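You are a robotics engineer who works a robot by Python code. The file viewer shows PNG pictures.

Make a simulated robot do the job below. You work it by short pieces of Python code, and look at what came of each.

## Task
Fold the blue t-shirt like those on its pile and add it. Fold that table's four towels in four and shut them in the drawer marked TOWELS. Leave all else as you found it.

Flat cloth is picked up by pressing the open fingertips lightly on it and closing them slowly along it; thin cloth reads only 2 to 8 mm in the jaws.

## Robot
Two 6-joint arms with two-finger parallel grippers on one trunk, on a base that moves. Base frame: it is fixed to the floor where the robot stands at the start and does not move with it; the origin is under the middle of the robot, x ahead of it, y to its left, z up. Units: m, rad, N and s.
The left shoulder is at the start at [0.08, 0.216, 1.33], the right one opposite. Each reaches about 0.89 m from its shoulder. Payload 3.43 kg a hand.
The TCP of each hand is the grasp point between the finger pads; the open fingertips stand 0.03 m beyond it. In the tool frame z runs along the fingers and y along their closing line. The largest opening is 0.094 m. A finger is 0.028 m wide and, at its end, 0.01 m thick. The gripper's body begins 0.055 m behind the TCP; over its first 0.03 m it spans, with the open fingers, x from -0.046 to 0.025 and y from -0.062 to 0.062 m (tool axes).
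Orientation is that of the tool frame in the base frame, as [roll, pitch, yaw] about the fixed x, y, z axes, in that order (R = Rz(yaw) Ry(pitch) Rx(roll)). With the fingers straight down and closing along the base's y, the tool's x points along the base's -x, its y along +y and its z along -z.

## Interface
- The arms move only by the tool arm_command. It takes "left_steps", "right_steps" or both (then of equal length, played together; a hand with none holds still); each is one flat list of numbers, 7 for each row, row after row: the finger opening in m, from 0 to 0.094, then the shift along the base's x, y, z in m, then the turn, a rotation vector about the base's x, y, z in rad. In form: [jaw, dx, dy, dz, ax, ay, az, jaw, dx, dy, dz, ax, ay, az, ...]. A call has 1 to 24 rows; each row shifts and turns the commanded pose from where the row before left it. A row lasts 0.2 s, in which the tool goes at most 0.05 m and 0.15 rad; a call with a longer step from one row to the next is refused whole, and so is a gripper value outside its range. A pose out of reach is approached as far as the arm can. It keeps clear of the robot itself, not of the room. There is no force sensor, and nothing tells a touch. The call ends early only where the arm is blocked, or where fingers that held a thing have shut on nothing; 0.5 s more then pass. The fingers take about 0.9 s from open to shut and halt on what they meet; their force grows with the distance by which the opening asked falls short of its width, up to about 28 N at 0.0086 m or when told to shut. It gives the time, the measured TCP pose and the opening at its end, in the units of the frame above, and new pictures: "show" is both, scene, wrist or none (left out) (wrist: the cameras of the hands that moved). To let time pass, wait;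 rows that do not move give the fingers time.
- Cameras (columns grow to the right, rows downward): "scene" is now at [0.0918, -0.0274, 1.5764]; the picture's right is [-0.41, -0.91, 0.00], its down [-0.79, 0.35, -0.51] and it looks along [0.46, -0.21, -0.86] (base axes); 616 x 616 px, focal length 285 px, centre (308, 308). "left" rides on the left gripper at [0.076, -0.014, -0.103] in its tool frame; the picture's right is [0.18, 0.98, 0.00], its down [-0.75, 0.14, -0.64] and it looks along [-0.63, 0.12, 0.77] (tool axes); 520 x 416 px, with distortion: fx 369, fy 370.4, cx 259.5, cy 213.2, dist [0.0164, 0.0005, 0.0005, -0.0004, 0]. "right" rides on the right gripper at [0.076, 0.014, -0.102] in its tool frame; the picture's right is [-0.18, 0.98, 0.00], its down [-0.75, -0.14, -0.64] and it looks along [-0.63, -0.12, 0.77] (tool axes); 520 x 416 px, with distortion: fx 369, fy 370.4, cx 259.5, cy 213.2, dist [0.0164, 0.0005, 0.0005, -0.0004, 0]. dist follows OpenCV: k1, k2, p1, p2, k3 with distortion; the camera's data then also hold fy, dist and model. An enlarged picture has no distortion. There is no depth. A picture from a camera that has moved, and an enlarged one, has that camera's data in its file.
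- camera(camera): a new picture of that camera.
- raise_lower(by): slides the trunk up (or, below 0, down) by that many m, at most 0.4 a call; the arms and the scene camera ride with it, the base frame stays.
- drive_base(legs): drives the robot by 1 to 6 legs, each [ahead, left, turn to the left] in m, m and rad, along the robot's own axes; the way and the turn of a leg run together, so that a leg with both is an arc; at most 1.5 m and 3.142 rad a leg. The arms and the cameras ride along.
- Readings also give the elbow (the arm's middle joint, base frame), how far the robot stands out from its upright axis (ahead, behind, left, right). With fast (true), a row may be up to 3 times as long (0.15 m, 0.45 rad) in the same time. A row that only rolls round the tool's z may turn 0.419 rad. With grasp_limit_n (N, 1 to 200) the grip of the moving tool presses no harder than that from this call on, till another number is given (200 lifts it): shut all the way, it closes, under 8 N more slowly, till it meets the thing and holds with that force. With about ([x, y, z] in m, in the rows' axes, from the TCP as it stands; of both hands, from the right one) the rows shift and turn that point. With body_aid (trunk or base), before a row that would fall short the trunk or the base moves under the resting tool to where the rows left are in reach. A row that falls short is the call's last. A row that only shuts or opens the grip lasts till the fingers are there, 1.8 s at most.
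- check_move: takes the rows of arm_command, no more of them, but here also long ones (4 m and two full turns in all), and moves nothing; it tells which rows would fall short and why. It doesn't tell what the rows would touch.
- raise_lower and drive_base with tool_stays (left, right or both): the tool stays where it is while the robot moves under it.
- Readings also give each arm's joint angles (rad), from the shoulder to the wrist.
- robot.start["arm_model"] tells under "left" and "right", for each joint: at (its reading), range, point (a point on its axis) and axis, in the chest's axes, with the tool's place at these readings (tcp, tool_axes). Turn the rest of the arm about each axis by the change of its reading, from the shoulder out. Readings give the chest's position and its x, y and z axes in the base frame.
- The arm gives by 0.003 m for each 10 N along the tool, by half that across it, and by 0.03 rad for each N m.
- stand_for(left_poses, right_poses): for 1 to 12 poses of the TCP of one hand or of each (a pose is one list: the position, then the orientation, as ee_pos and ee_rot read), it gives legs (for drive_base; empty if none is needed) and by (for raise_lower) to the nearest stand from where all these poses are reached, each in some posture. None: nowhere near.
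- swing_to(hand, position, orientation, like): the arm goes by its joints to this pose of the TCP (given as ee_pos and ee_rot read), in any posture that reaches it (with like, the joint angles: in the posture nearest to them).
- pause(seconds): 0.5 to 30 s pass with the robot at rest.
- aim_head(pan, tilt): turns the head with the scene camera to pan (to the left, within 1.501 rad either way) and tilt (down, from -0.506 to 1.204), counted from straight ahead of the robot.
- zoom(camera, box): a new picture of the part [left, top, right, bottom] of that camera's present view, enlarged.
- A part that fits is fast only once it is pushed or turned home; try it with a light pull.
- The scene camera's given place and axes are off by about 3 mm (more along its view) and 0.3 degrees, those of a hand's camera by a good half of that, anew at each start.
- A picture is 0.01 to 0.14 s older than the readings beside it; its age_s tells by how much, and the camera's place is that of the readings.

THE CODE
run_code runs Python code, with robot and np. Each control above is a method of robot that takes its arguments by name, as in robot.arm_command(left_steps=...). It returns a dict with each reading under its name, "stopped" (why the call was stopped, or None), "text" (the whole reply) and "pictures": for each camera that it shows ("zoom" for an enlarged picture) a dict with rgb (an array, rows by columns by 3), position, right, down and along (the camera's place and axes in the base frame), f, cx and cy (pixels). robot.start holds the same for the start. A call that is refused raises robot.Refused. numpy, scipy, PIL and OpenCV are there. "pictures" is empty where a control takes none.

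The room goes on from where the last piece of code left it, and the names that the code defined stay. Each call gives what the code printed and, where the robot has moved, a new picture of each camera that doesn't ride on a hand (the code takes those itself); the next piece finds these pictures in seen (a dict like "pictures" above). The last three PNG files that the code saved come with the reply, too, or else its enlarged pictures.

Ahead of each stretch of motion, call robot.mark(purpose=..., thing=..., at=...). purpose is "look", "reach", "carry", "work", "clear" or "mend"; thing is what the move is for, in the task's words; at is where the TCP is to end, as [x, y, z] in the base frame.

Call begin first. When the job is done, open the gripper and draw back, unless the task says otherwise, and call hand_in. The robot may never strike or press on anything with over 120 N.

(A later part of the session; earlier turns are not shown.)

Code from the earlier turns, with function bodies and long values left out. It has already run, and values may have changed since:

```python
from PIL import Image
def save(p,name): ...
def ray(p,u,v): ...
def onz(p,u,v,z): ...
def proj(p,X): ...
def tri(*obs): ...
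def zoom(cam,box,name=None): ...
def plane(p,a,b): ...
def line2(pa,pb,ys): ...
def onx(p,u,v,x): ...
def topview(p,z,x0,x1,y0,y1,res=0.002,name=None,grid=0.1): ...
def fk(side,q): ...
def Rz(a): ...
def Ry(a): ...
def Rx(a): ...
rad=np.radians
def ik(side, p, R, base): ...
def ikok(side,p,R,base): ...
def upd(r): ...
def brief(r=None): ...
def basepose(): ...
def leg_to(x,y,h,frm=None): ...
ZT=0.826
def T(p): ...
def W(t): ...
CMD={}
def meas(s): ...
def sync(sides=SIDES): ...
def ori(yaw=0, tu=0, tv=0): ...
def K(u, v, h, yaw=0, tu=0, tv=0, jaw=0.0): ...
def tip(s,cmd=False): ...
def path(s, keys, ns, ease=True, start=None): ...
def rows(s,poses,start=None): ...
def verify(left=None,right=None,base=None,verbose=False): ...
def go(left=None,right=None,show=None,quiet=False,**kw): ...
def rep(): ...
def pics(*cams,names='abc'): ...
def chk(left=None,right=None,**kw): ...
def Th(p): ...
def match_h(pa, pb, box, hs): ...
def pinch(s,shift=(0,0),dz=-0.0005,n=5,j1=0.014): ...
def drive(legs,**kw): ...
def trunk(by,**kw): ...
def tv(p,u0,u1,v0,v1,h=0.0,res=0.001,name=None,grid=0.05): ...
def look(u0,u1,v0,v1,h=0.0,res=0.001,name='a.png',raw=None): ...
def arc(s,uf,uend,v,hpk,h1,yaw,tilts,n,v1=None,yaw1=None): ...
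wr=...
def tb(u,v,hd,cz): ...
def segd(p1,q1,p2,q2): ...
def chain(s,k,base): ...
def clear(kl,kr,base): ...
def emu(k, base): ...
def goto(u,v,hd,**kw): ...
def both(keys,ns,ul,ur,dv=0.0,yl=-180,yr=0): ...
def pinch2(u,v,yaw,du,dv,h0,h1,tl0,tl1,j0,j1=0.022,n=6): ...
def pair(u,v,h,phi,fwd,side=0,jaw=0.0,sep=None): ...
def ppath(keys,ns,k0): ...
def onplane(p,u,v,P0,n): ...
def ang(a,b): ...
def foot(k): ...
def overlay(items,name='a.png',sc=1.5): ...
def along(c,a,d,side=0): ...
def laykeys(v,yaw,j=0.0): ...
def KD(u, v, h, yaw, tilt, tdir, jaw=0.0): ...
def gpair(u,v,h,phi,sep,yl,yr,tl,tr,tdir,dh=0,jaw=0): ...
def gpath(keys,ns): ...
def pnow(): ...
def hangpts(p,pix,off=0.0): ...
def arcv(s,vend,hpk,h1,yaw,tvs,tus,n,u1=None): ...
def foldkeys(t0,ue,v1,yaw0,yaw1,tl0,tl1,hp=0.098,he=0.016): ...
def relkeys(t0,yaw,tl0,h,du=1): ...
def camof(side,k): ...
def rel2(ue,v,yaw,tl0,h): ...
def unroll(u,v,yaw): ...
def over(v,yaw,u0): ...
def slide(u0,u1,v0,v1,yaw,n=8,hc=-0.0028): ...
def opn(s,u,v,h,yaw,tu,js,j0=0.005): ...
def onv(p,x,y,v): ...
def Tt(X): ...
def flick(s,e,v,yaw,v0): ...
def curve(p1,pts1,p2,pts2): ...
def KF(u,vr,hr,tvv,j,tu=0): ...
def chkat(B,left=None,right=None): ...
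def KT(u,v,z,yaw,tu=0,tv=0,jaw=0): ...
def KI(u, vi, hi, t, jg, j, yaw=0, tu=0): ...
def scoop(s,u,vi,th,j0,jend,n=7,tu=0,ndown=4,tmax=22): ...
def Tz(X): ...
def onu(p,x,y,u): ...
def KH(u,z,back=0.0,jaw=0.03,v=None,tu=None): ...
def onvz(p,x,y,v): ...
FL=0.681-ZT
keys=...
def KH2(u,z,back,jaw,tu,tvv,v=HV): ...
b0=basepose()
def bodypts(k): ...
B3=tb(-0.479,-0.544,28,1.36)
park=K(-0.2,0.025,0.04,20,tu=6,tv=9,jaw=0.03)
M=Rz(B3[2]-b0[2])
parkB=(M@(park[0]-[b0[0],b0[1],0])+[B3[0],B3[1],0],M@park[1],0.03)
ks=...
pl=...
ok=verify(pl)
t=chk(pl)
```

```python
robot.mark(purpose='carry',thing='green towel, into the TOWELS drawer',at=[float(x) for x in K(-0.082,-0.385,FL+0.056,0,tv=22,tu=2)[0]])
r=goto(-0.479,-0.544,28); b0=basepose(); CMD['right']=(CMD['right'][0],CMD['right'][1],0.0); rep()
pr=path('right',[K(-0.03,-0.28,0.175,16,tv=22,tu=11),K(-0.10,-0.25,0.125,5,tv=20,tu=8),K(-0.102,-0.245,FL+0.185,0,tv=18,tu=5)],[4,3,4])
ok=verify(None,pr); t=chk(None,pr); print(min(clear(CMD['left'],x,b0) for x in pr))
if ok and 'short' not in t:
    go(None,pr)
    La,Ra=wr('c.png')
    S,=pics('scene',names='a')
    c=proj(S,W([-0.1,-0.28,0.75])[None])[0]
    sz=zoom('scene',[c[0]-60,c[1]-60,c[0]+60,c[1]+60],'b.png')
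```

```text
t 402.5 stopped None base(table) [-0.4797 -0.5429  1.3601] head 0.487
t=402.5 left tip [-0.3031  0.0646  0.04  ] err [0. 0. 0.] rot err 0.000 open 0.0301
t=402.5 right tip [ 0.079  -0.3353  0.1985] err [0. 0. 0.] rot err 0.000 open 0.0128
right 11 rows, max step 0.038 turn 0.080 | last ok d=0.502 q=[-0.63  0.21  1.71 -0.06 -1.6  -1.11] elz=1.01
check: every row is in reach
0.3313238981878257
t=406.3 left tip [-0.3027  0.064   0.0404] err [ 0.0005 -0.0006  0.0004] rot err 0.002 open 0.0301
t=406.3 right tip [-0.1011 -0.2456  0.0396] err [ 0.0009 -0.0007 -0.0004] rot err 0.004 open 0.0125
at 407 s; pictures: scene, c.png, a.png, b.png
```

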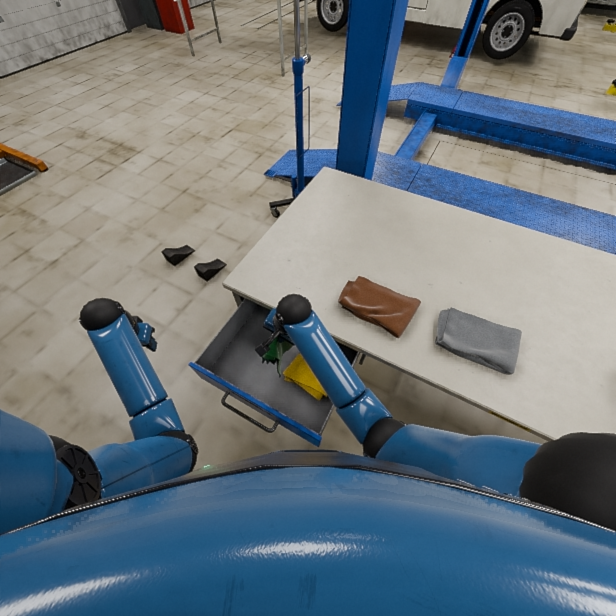

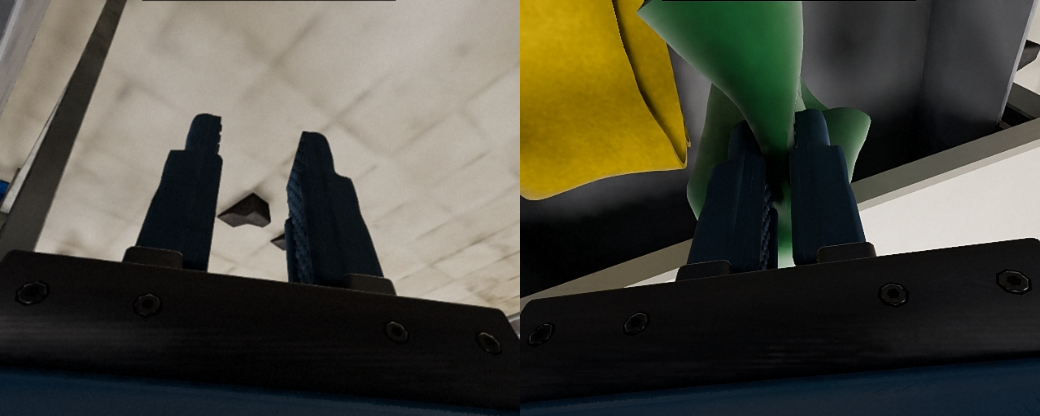

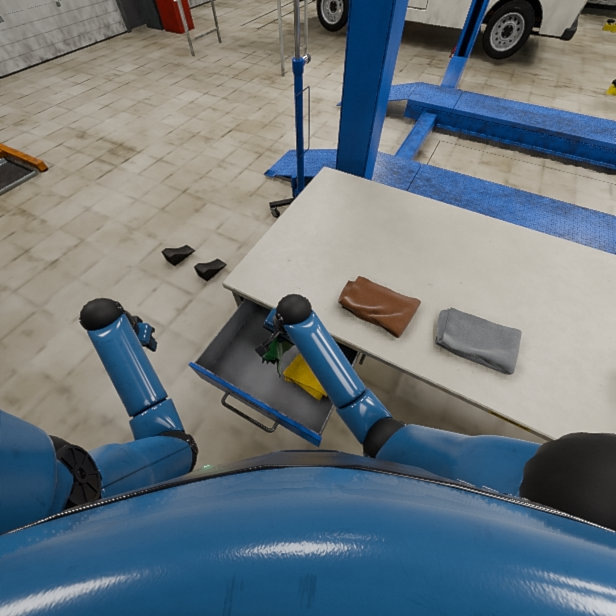

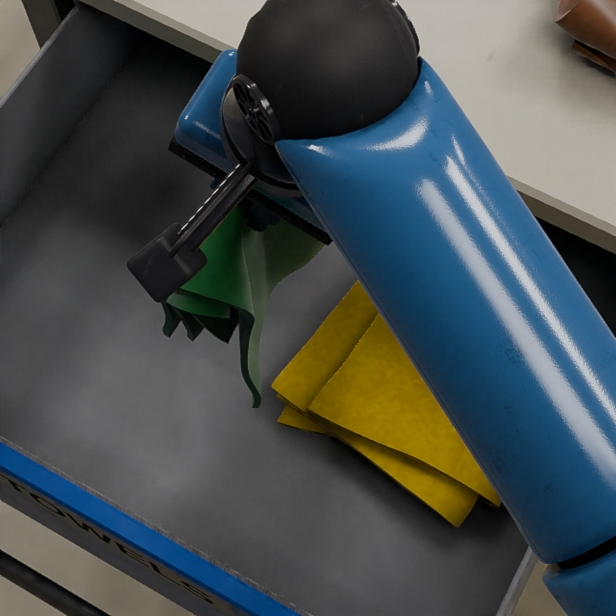

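```python
for u in(-0.15,-0.165,-0.18): print(onu(sz,256,405,u)-[0,0,0.681],onu(sz,192,339,u)-[0,0,0.681])
pr=path('right',[K(-0.098,-0.252,FL+0.14,0,tv=24,tu=3),K(-0.09,-0.305,FL+0.10,0,tv=33,tu=2),K(-0.083,-0.358,FL+0.068,0,tv=33,tu=2),K(-0.081,-0.387,FL+0.057,0,tv=24,tu=2)],[3,3,3,3])
ok=verify(None,pr); t=chk(None,pr)
for k in pr[-5:]:
    P=bodypts(k); i=np.argmin(P[:,1]); j=np.argmin(P[:,2]); print(np.round(P[i],3),np.round(P[j],3),round(P[:,0].max(),3))
if ok and 'short' not in t:
    go(None,pr)
    La,Ra=wr('c.png')
    c=proj(S,W([-0.1,-0.33,0.72])[None])[0]
    sz=zoom('scene',[c[0]-55,c[1]-55,c[0]+55,c[1]+55],'b.png')
```

```text
[-0.15   -0.2614 -0.0089] [-0.15   -0.2213  0.0598]
[-0.165  -0.2761  0.0494] [-0.165  -0.2385  0.1138]
[-0.18   -0.2907  0.1077] [-0.18   -0.2556  0.1679]
right 12 rows, max step 0.028 turn 0.057 | last ok d=0.510 q=[-0.29 -0.13  1.68 -0.29 -1.24 -0.71] elz=1.00
check: every row is in reach
[-0.041 -0.454  0.824] [-0.111 -0.438  0.796] -0.04
[-0.11  -0.469  0.815] [-0.109 -0.453  0.789] -0.038
[-0.109 -0.477  0.815] [-0.108 -0.463  0.789] -0.037
[-0.038 -0.483  0.82 ] [-0.108 -0.47   0.79 ] -0.037
[-0.038 -0.484  0.822] [-0.108 -0.472  0.792] -0.037
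t=409.4 left tip [-0.3027  0.064   0.0404] err [ 0.0005 -0.0006  0.0004] rot err 0.002 open 0.0301
t=409.4 right tip [-0.0806 -0.3882 -0.0882] err [ 0.0004 -0.0013 -0.0003] rot err 0.006 open 0.0122
at 409 s; pictures: scene, c.png, b.png
```

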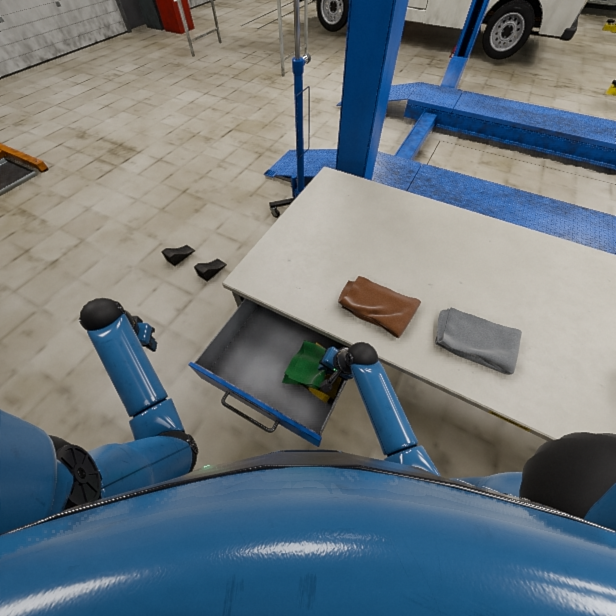

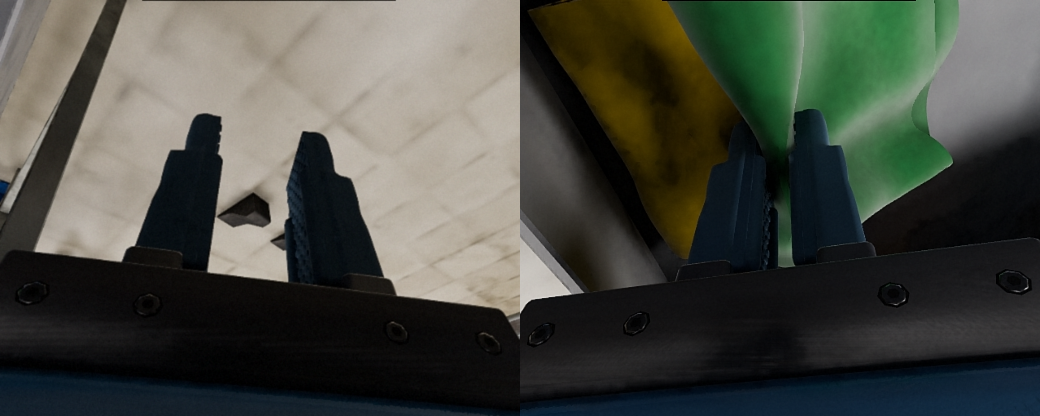

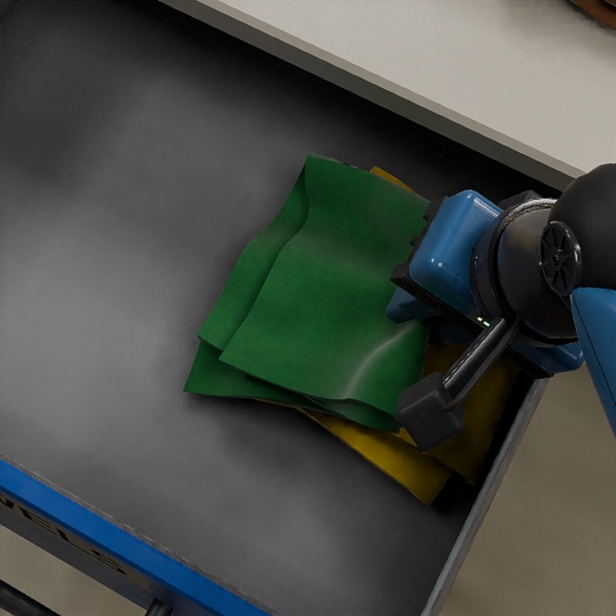

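```python
z=look(0.0,0.35,-1.0,-0.28,0.012,0.0007,'a.png',raw='b.png')
```

```text
at 409 s; pictures: b.png, a.png
```

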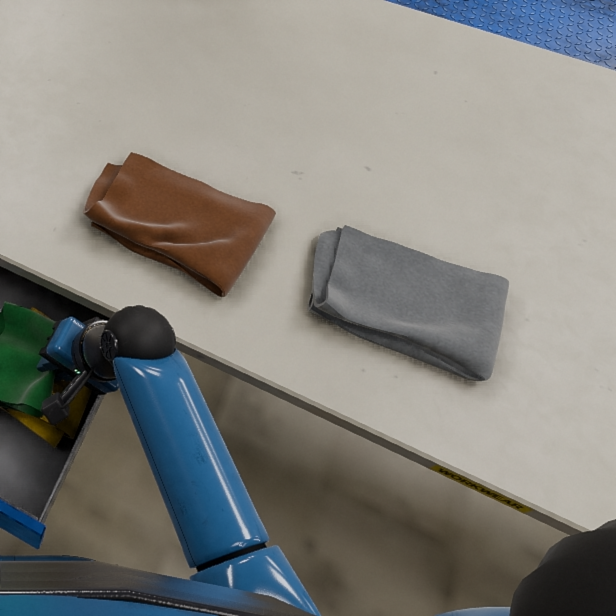

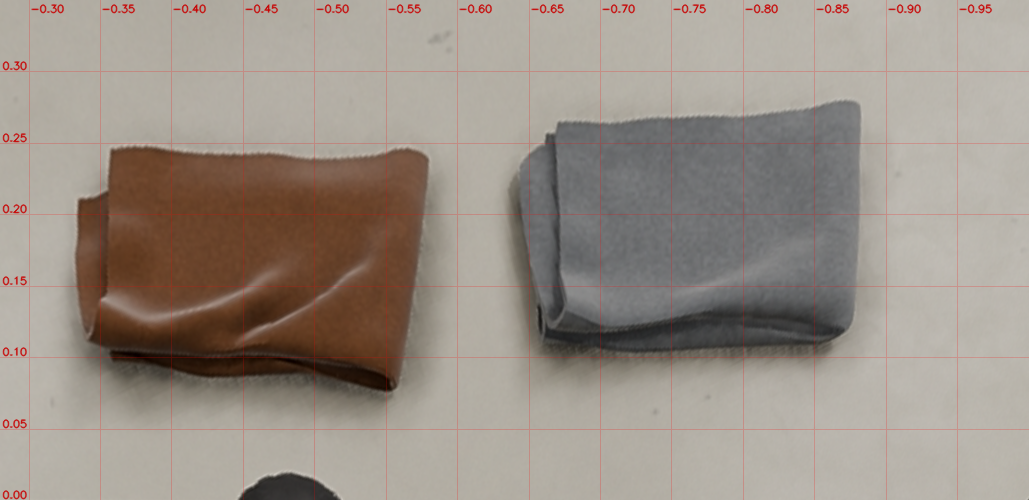

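```python
pr=[K(-0.081,-0.391,FL+0.058,0,tv=22,tu=2,jaw=0.028),K(-0.081,-0.393,FL+0.062,0,tv=20,tu=2,jaw=0.046),K(-0.081,-0.394,FL+0.068,0,tv=18,tu=2,jaw=0.05)]
pr+=path('right',[K(-0.083,-0.402,FL+0.125,0,tv=14,tu=5,jaw=0.052),K(-0.055,-0.44,0.05,-1,tv=11,tu=14,jaw=0.056),K(0.07,-0.515,0.075,-3,tv=9,tu=11,jaw=0.06),K(0.157,-0.55,0.055,-5,tv=9,tu=1,jaw=0.06)],[3,3,4,4],start=pr[-1])
ok=verify(None,pr); t=chk(None,pr)
if ok and 'short' not in t:
    robot.mark(purpose='clear',thing='green towel',at=[float(x) for x in pr[6][0]])
    go(None,pr[:5],quiet=True) if False else None
    go(None,pr)
    La,Ra=wr('c.png')
    overlay([(Ra,[K(0.157,-0.55,0.003,-5,tv=9,jaw=0.06)])],'c.png')
    z=look(-0.32,0.05,-0.52,0.0,FL+0.03,0.0007,'a.png',raw='b.png')
```

```text
right 17 rows, max step 0.045 turn 0.058 | last ok d=0.534 q=[ 0.25  0.37  1.57 -0.16 -1.88 -0.37] elz=1.04
check: every row is in reach
t=413.4 left tip [-0.3028  0.0641  0.0404] err [ 0.0004 -0.0006  0.0004] rot err 0.002 open 0.0301
t=413.4 right tip [ 0.1576 -0.5513  0.0548] err [ 0.0006 -0.0014 -0.0002] rot err 0.003 open 0.0602
at 413 s; pictures: scene, c.png, b.png, a.png
```

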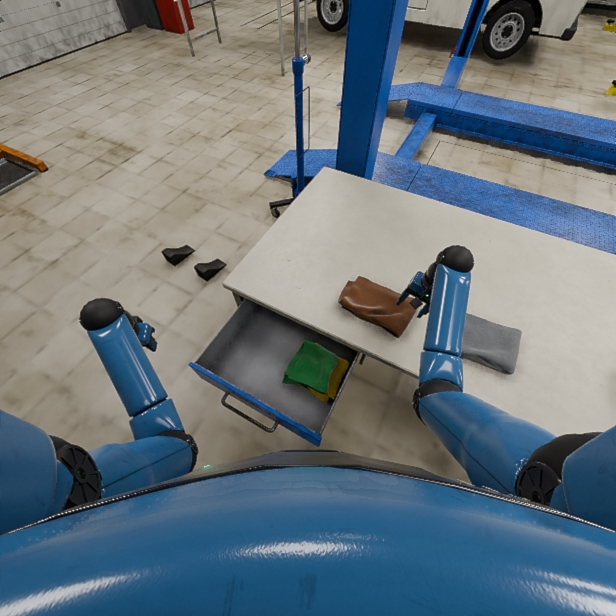

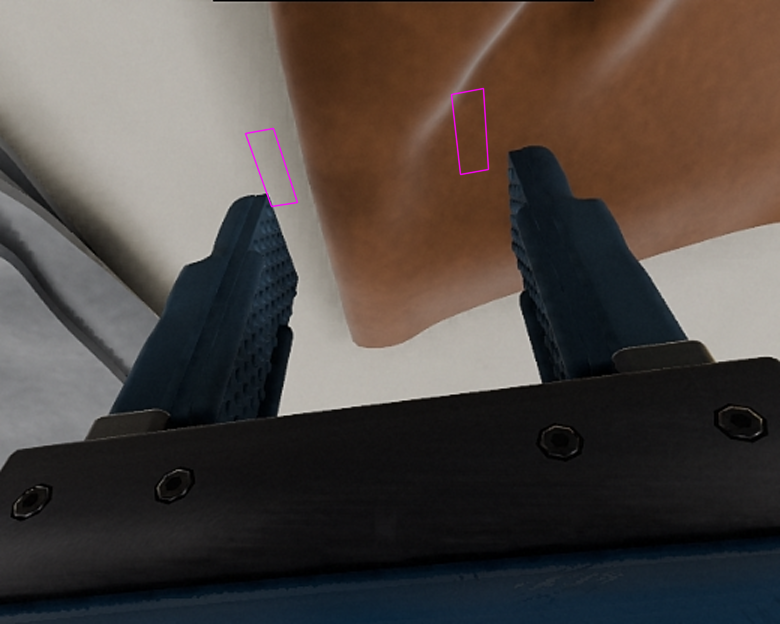

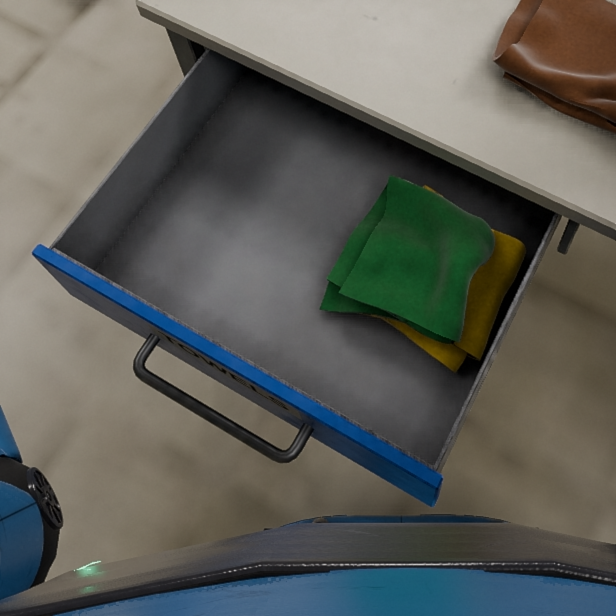

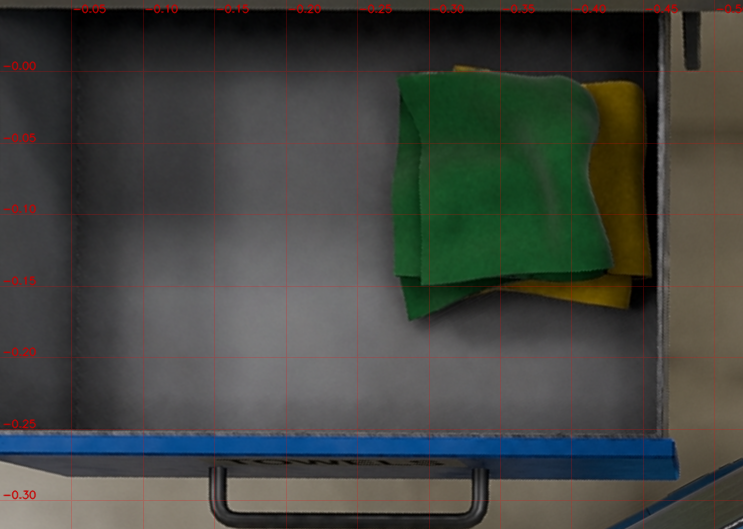

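```python
c=proj(seen['scene'],W([-0.085,-0.365,0.72])[None])[0]
sz=zoom('scene',[c[0]-42,c[1]-42,c[0]+42,c[1]+42])
im=np.clip((sz['rgb']/255.)**0.6*1.25,0,1); Image.fromarray((im*255).astype(np.uint8)).save('b.png')
print([np.round(Th(onz(Ra,x,y,ZT+0.008)),4) for x,y in((181,3),(197,90),(215,160),(236,228))],[np.round(Th(onz(Ra,x,y,ZT+0.01)),4) for x,y in((260,230),(340,196),(500,152))])
```

```text
[array([ 0.1057, -0.5639,  0.008 ]), array([ 0.1418, -0.5712,  0.008 ]), array([ 0.1811, -0.5763,  0.008 ]), array([ 0.2325, -0.5807,  0.008 ])] [array([ 0.2386, -0.5665,  0.01  ]), array([ 0.232 , -0.5119,  0.01  ]), array([ 0.2377, -0.4098,  0.01  ])]
at 413 s; pictures: b.png
```

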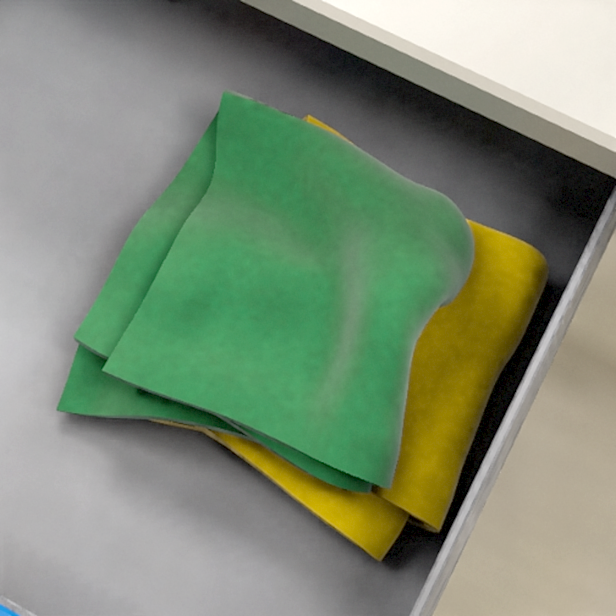

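```python
def scoop(s,u,vi,th,j0,jend,n=7,tu=0,ndown=4,tmax=22,yaw=0):
    hi=-0.0044+th-0.002; ho=-0.0052; ln=lambda j:min(tmax,np.degrees(np.arcsin((hi-ho)/(j+0.006))))
    kk=lambda g,c:KI(u+np.sin(rad(yaw))*g/2,vi,hi,ln(g),g,c,tu=tu,yaw=yaw)
    out=path(s,[kk(j0,j0)],[ndown])
    js=list(np.linspace(j0,jend,n+1)[1:]); cmdj=js+[0,0,0]; geo=[j0]+js+[jend-0.003,jend-0.004]
    return out+[kk(g,c) for c,g in zip(cmdj,geo)]
pr=scoop('right',0.160,-0.521,0.011,0.06,0.02,yaw=-5)
ok=verify(None,pr); t=chk(None,pr)
if ok and 'short' not in t:
    robot.mark(purpose='reach',thing='brown towel, folded edge',at=[float(x) for x in pr[-1][0]])
    go(None,pr)
    Ra,=pics('right',names='c')
    c=proj(seen['scene'],W([0.16,-0.48,0.83])[None])[0]
    sz=zoom('scene',[c[0]-55,c[1]-55,c[0]+55,c[1]+55],'b.png')
```

```text
right 14 rows, max step 0.018 turn 0.070 | last ok d=0.569 q=[ 0.32  0.34  1.39 -0.38 -1.66 -0.31] elz=1.03
check: every row is in reach
t=417.3 left tip [-0.3034  0.0638  0.0407] err [-0.0004 -0.0009  0.0007] rot err 0.003 open 0.0301
t=417.3 right tip [ 0.161  -0.5303  0.0052] err [ 0.0016 -0.002   0.0035] rot err 0.008 open 0.0122
at 417 s; pictures: scene, c.png, b.png
```

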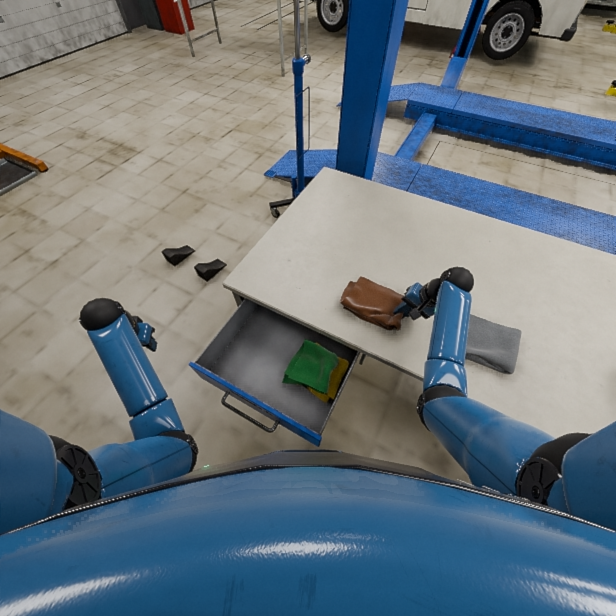

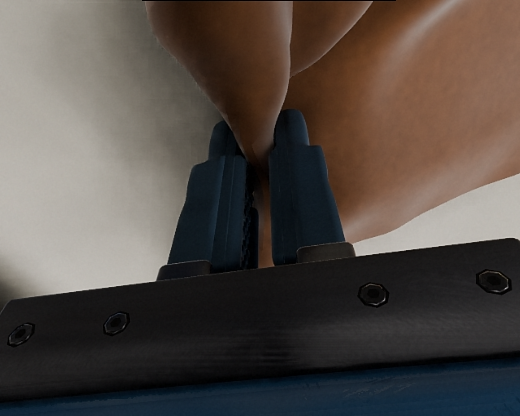

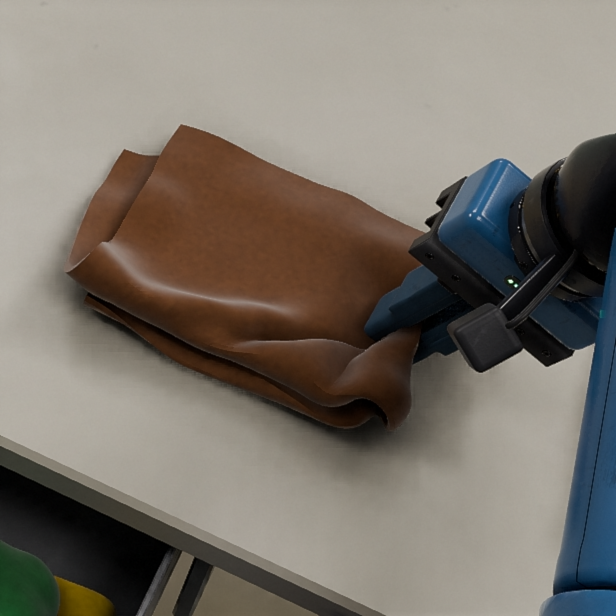

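```python
pr=path('right',[K(0.16,-0.51,0.07,-5,tv=21,tu=2),K(0.15,-0.45,0.175,-5,tv=21,tu=12),K(0.08,-0.36,0.222,-5,tv=24,tu=17),K(-0.07,-0.22,0.215,-5,tv=25,tu=9),K(-0.165,-0.12,0.16,-5,tv=21,tu=2),K(-0.178,-0.095,FL+0.245,-5,tv=19,tu=0)],[3,3,3,5,4,3])
ok=verify(None,pr); t=chk(None,pr); print(min(clear(CMD['left'],x,b0) for x in pr))
if ok and 'short' not in t:
    robot.mark(purpose='carry',thing='brown towel, into the TOWELS drawer',at=[float(x) for x in K(-0.178,-0.262,FL+0.035,-5,tv=22)[0]])
    go(None,pr)
    La,Ra=wr('c.png')
    S,=pics('scene',names='a')
    c=proj(S,W([-0.17,-0.12,0.8])[None])[0]
    sz=zoom('scene',[c[0]-60,c[1]-60,c[0]+60,c[1]+60],'b.png')
```

```text
right 21 rows, max step 0.046 turn 0.061 | last ok d=0.582 q=[-0.84  0.58  1.33 -0.08 -1.59 -1.43] elz=1.08
check: every row is in reach
0.2044491355908404
t=422.0 left tip [-0.3027  0.064   0.0404] err [ 0.0005 -0.0006  0.0004] rot err 0.002 open 0.0301
t=422.0 right tip [-0.1773 -0.0956  0.0994] err [ 0.0006 -0.0009 -0.0007] rot err 0.010 open 0.0106
at 423 s; pictures: scene, c.png, a.png, b.png
```

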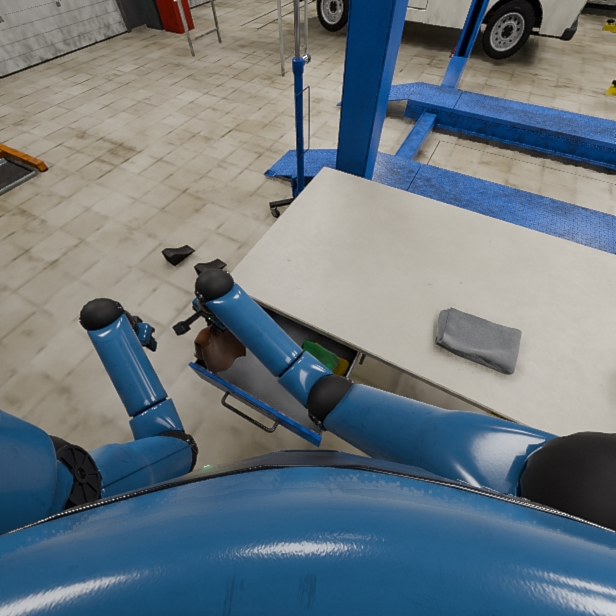

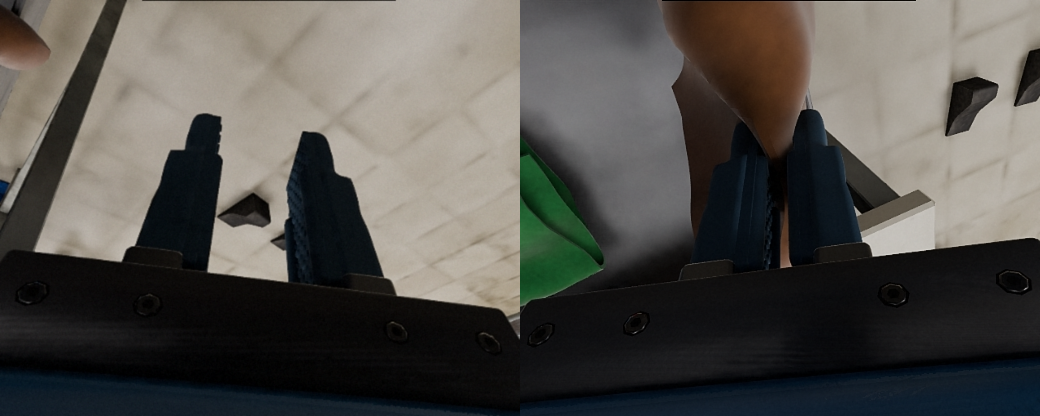

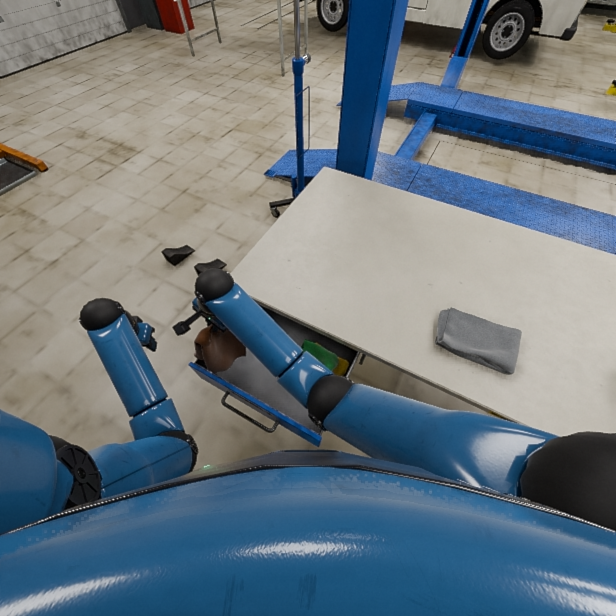

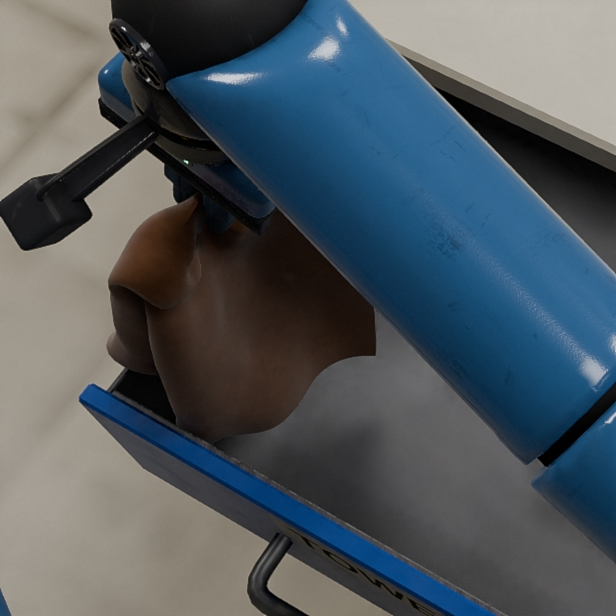

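```python
print('far corner',Tz(tri((sz,376,355),(Ra,152,88))))
for zz in(0.70,0.72,0.74): print(zz,[np.round(T(onz(sz,x,y,zz))[:2],3) for x,y in((376,355),(375,305),(310,385),(270,430),(205,443),(110,350))])
```

```text
far corner (array([-0.1537, -0.1338,  0.7108]), [0.0022, 0.0022])
0.7 [array([-0.149, -0.129]), array([-0.119, -0.108]), array([-0.186, -0.103]), array([-0.224, -0.098]), array([-0.251, -0.067]), array([-0.229,  0.03 ])]
0.72 [array([-0.154, -0.137]), array([-0.125, -0.116]), array([-0.191, -0.112]), array([-0.228, -0.107]), array([-0.254, -0.076]), array([-0.232,  0.018])]
0.74 [array([-0.159, -0.145]), array([-0.131, -0.125]), array([-0.196, -0.12 ]), array([-0.231, -0.116]), array([-0.257, -0.086]), array([-0.236,  0.007])]
at 423 s; pictures: none, as the robot has not moved
```

```python
pr=path('right',[K(-0.171,-0.070,FL+0.222,-5,tv=22),K(-0.170,-0.085,FL+0.203,-5,tv=24),K(-0.170,-0.135,FL+0.175,-5,tv=27),K(-0.172,-0.20,FL+0.11,-5,tv=31),K(-0.175,-0.255,FL+0.055,-5,tv=31),K(-0.176,-0.278,FL+0.04,-5,tv=24)],[2,2,2,3,3,3])
ok=verify(None,pr); t=chk(None,pr); print(min(clear(CMD['left'],x,b0) for x in pr))
if ok and 'short' not in t:
    go(None,pr)
    La,Ra=wr('c.png')
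    c=proj(S,W([-0.16,-0.22,0.72])[None])[0]
    sz=zoom('scene',[c[0]-65,c[1]-65,c[0]+65,c[1]+65],'b.png')
```

```text
right 15 rows, max step 0.035 turn 0.043 | last ok d=0.550 q=[-0.7  -0.    1.49 -0.17 -1.11 -1.22] elz=1.00
check: every row is in reach
0.19911844362220588
t=426.1 left tip [-0.3027  0.064   0.0404] err [ 0.0005 -0.0006  0.0004] rot err 0.002 open 0.0301
t=426.1 right tip [-0.1747 -0.2783 -0.1051] err [ 0.0012 -0.0003 -0.0001] rot err 0.003 open 0.0106
at 426 s; pictures: scene, c.png, b.png
```

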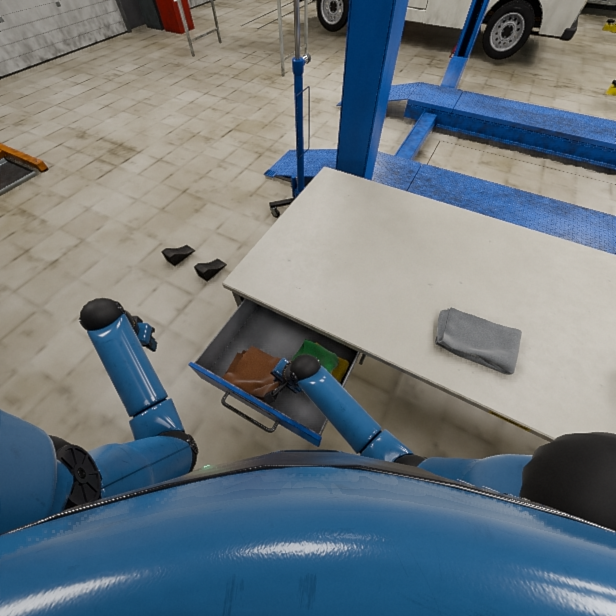

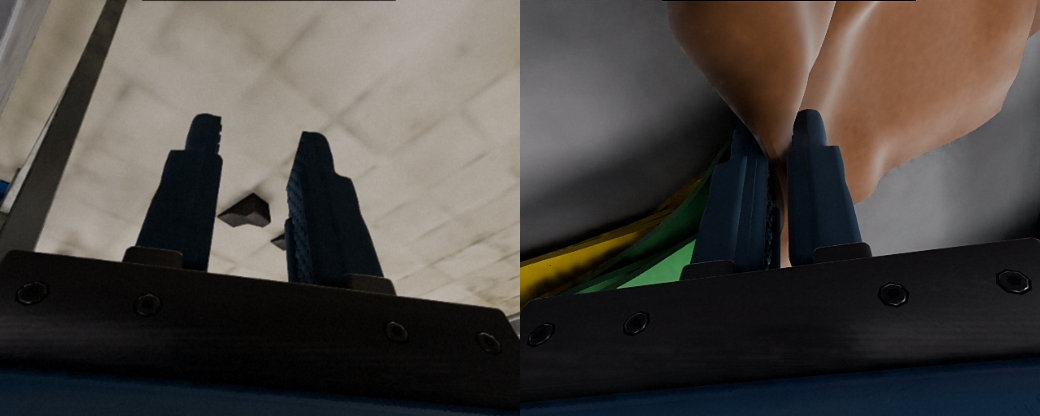

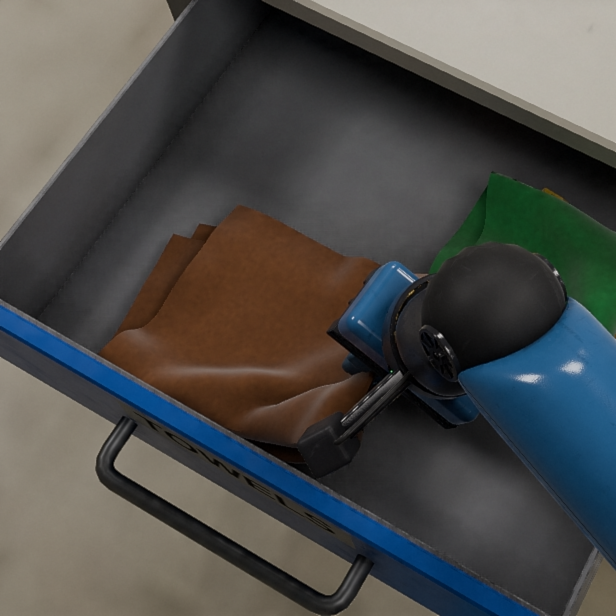

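```python
pr=[K(-0.176,-0.279,FL+0.039,-5,tv=22,jaw=0.028),K(-0.176,-0.281,FL+0.042,-5,tv=20,jaw=0.046),K(-0.176,-0.283,FL+0.05,-5,tv=18,jaw=0.052)]
pr+=path('right',[K(-0.165,-0.30,FL+0.115,-5,tv=14,tu=3,jaw=0.054),K(-0.09,-0.39,0.04,-4,tv=11,tu=12,jaw=0.056),K(0.09,-0.64,0.075,-2,tv=8,tu=14,jaw=0.06),K(0.19,-0.86,0.065,0,tv=9,tu=3,jaw=0.062)],[3,4,7,7],start=pr[-1])
ok=verify(None,pr); t=chk(None,pr)
if ok and 'short' not in t:
    robot.mark(purpose='clear',thing='brown towel',at=[float(x) for x in pr[5][0]])
    go(None,pr[:6],quiet=True)
    robot.mark(purpose='reach',thing='grey towel, folded edge',at=[float(x) for x in K(0.19,-0.86,0.0,0,tv=9)[0]])
    go(None,pr[6:])
    La,Ra=wr('c.png')
    overlay([(Ra,[K(0.19,-0.86,0.003,0,tv=9,jaw=0.062)])],'c.png')
    z=look(-0.32,0.05,-0.52,0.0,FL+0.02,0.0007,'a.png',raw='b.png')
```

```text
right 24 rows, max step 0.050 turn 0.044 | last ok d=0.576 q=[ 0.88  0.52  1.36 -0.17 -1.88  0.34] elz=1.06
check: every row is in reach
at 426 s; pictures: scene
```

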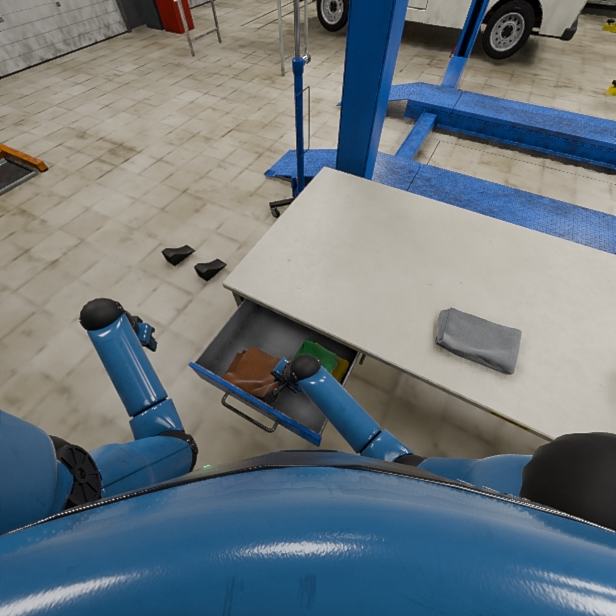

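```python
p1=[K(-0.176,-0.279,FL+0.039,-5,tv=22,jaw=0.028),K(-0.176,-0.281,FL+0.042,-5,tv=20,jaw=0.046),K(-0.176,-0.283,FL+0.05,-5,tv=18,jaw=0.052)]
p2=path('right',[K(-0.165,-0.30,FL+0.115,-5,tv=14,tu=3,jaw=0.054),K(-0.09,-0.39,0.04,-4,tv=11,tu=12,jaw=0.056),K(0.09,-0.64,0.075,-2,tv=8,tu=14,jaw=0.06),K(0.19,-0.86,0.065,0,tv=9,tu=3,jaw=0.062)],[3,4,8,7],start=p1[-1])
ok=verify(None,p1+p2); t=chk(None,p1+p2)
if ok and 'short' not in t:
    robot.mark(purpose='clear',thing='brown towel',at=[float(x) for x in p1[-1][0]])
    go(None,p1,quiet=True)
    robot.mark(purpose='reach',thing='grey towel, folded edge',at=[float(x) for x in K(0.19,-0.86,0.0,0,tv=9)[0]])
    go(None,p2)
    La,Ra=wr('c.png')
    overlay([(Ra,[K(0.19,-0.86,0.003,0,tv=9,jaw=0.062)])],'c.png')
    z=look(-0.32,0.05,-0.52,0.0,FL+0.02,0.0007,'a.png',raw='b.png')
```

```text
right 25 rows, max step 0.042 turn 0.044 | last ok d=0.576 q=[ 0.88  0.52  1.36 -0.17 -1.88  0.34] elz=1.06
check: every row is in reach
t=432.2 left tip [-0.3026  0.0641  0.0403] err [ 0.0005 -0.0005  0.0003] rot err 0.002 open 0.0301
t=432.2 right tip [ 0.1909 -0.8603  0.0643] err [ 0.0009 -0.0004 -0.0007] rot err 0.002 open 0.0611
at 432 s; pictures: scene, c.png, b.png, a.png
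```

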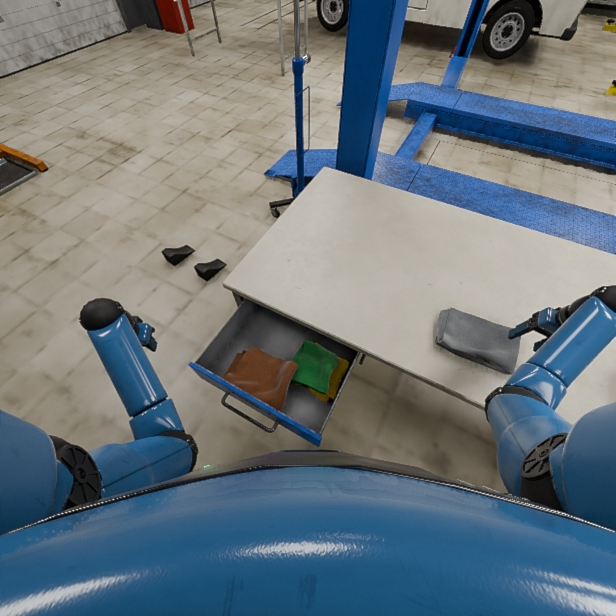

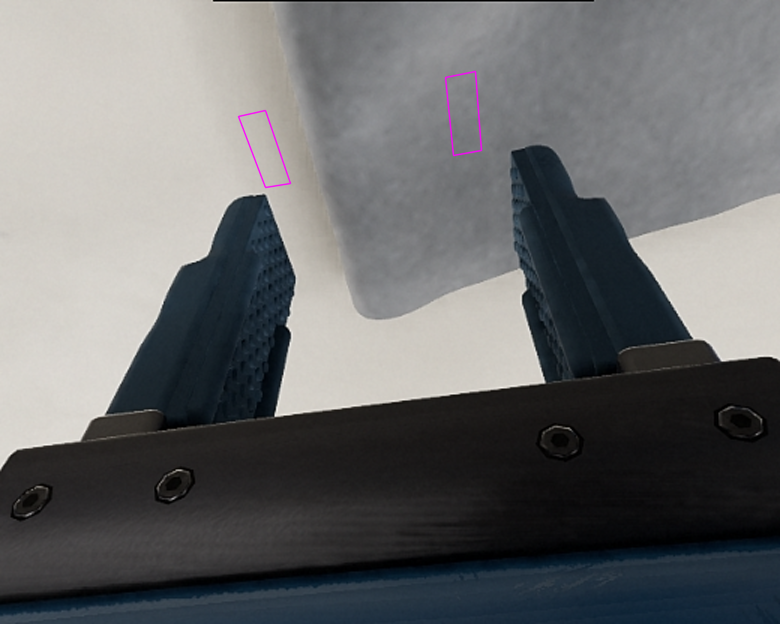

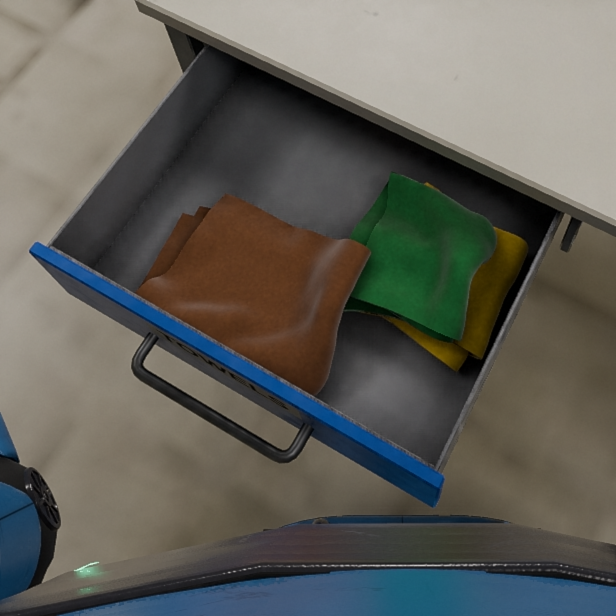

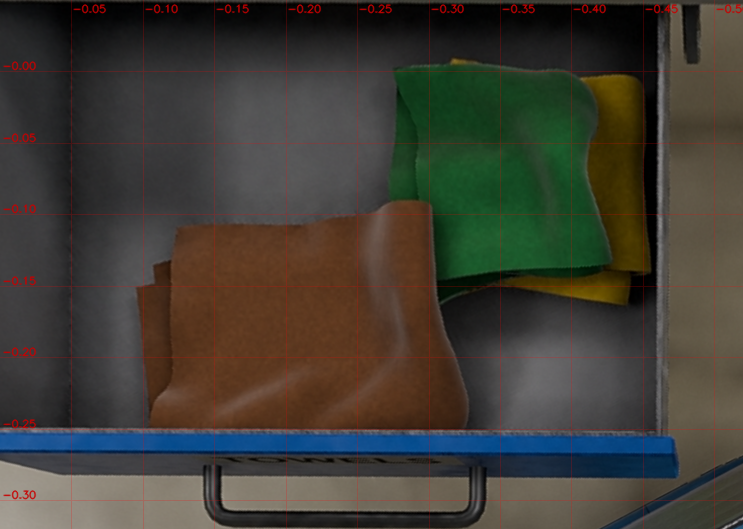

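```python
c=proj(seen['scene'],W([-0.16,-0.26,0.72])[None])[0]
sz=zoom('scene',[c[0]-45,c[1]-45,c[0]+45,c[1]+45])
im=np.clip((sz['rgb']/255.)**0.6*1.3,0,1); Image.fromarray((im*255).astype(np.uint8)).save('b.png')
print([np.round(Th(onz(Ra,x,y,ZT+0.008)),4) for x,y in((182,3),(200,80),(218,150),(236,205))],[np.round(Th(onz(Ra,x,y,ZT+0.01)),4) for x,y in((255,212),(340,181),(500,135))])
z=look(0.05,0.35,-1.0,-0.6,0.012,0.0006,'a.png')
```

```text
[array([ 0.1441, -0.8775,  0.008 ]), array([ 0.1783, -0.8795,  0.008 ]), array([ 0.2196, -0.8811,  0.008 ]), array([ 0.2628, -0.8803,  0.008 ])] [array([ 0.271 , -0.8693,  0.01  ]), array([ 0.2628, -0.8107,  0.01  ]), array([ 0.2581, -0.7053,  0.01  ])]
at 432 s; pictures: b.png, a.png
```

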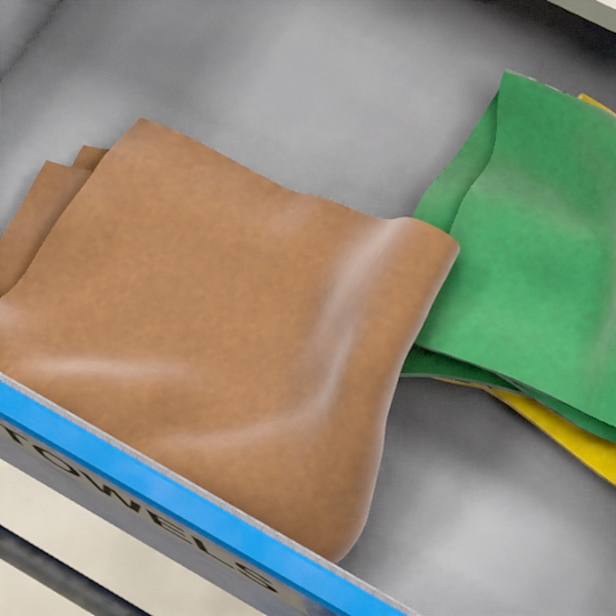

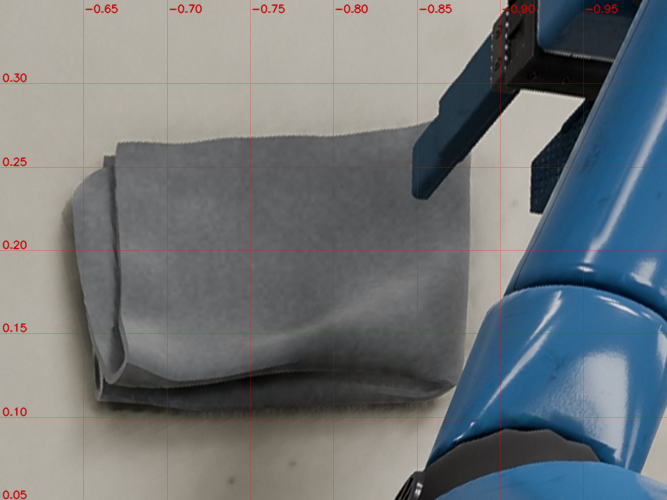

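```python
pr=scoop('right',0.188,-0.828,0.0135,0.062,0.022,ndown=5,tmax=23)
pl=path('left',[K(-0.22,-0.08,0.03,24,tu=6,tv=4,jaw=0.03),K(-0.168,-0.16,-0.03,16,tu=2,jaw=0.03),K(-0.162,-0.172,FL+0.045,15,jaw=0.03)],[5,4,4])
ok=verify(pl,pr); t=chk(pl,pr)
if ok and 'short' not in t:
    robot.mark(purpose='reach',thing='grey towel, folded edge; brown towel in the drawer',at=[float(x) for x in pr[-1][0]])
    go(pl,pr)
    La,Ra=wr('c.png')
    S,=pics('scene',names='a')
    c=proj(S,W([0.19,-0.8,0.83])[None])[0]
    sz2=zoom('scene',[c[0]-60,c[1]-60,c[0]+60,c[1]+60],'b.png')
```

```text
left 13 rows, max step 0.038 turn 0.046 | last ok d=0.549 q=[-0.09  0.06  1.5  -0.   -1.56 -0.13] elz=1.00
right 15 rows, max step 0.016 turn 0.056 | last ok d=0.631 q=[ 0.92  0.58  1.01 -0.37 -1.75  0.4 ] elz=1.08
check: every row is in reach
t=435.7 left tip [-0.1623 -0.1728 -0.0995] err [-0.0003 -0.0008  0.0005] rot err 0.003 open 0.0301
t=435.7 right tip [ 0.1897 -0.8377  0.0063] err [ 0.0016 -0.0013  0.0028] rot err 0.006 open 0.0118
at 436 s; pictures: scene, c.png, a.png, b.png
```

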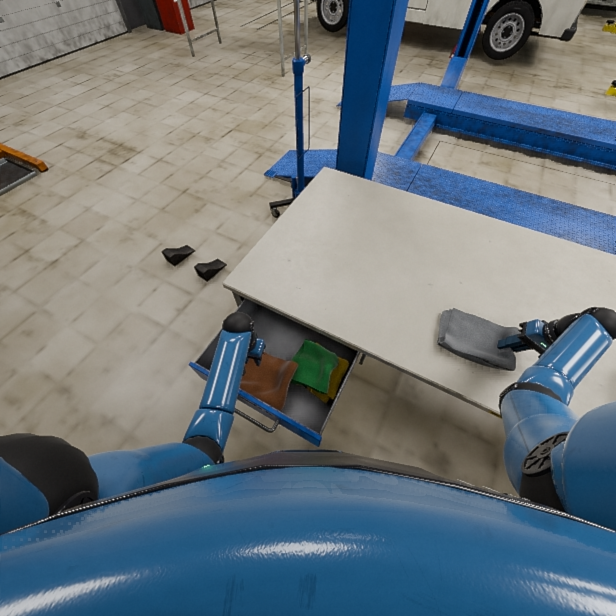

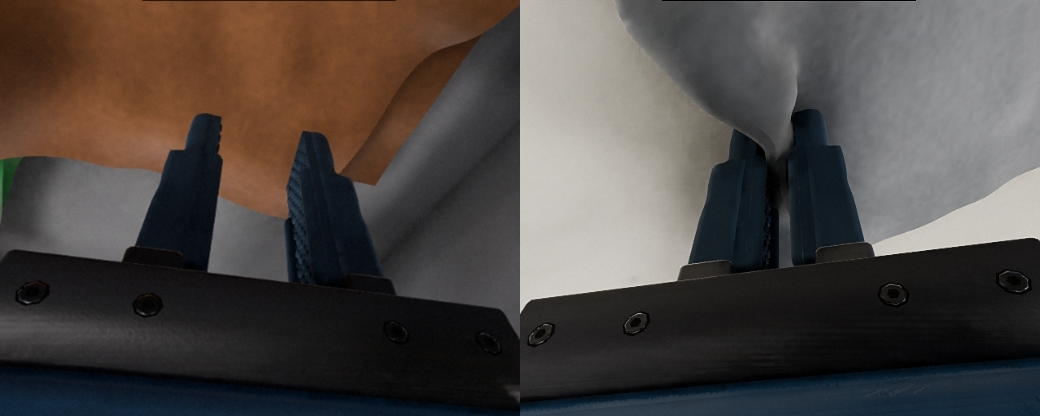

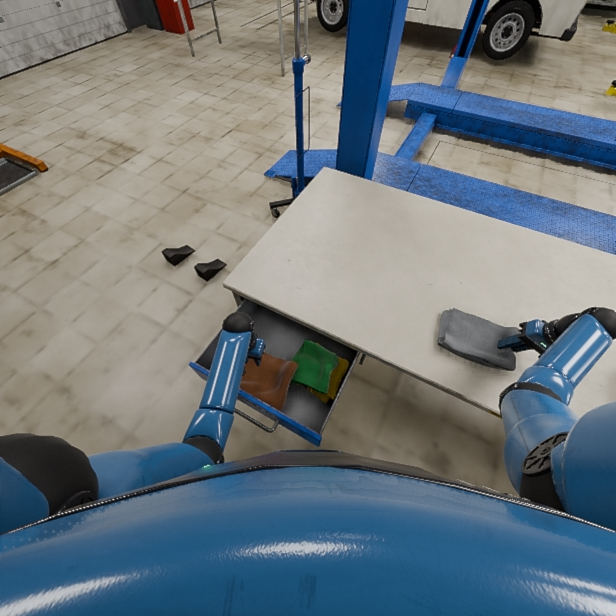

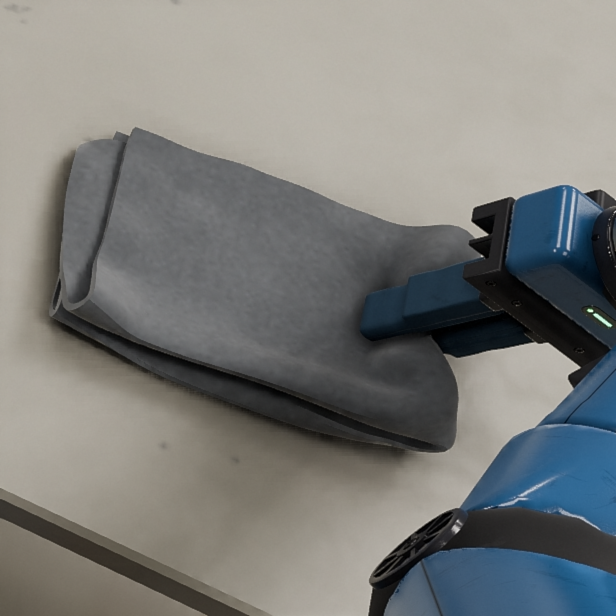

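```python
print(Tz(tri((La,376,185),(sz,46,161))))
print('far edge'); curve(La,[(130,167),(230,196),(280,217)],sz,[(143,119),(220,158),(300,194),(380,218)])
print('floor h',FL)
```

```text
(array([-0.1444, -0.0857,  0.6766]), [0.0007, 0.0007])
far edge
   (array([-0.1008, -0.2225, -0.1387]), [0.0001, 0.0001])
   (array([-0.104 , -0.1645, -0.1412]), [0.0003, 0.0003])
   (array([-0.1053, -0.132 , -0.1373]), [0.0002, 0.0002])
floor h -0.1449999999999999
at 436 s; pictures: none, as the robot has not moved
```

```python
robot.mark(purpose='mend',thing='brown towel, slide it flat in the drawer',at=[float(x) for x in K(-0.162,-0.132,-0.141,15)[0]])
hh=-0.141
pl=path('left',[K(-0.163,-0.172,hh,15,jaw=0.03)],[4]); verify(pl)
go(pl); ez=(meas('left')[0]-CMD['left'][0])[2]; print(ez)
La,=pics('left',names='c')
```

```text
left 4 rows, max step 0.013 turn 0.000 | last ok d=0.579 q=[-0.09  0.08  1.34  0.   -1.43 -0.13] elz=1.00
t=436.9 left tip [-0.1631 -0.1727 -0.1392] err [-0.0001 -0.0007  0.0018] rot err 0.004 open 0.0301
t=436.9 right tip [ 0.1896 -0.8379  0.0063] err [ 0.0014 -0.0015  0.0028] rot err 0.006 open 0.0118
0.0018000000000000238
at 437 s; pictures: scene, c.png
```

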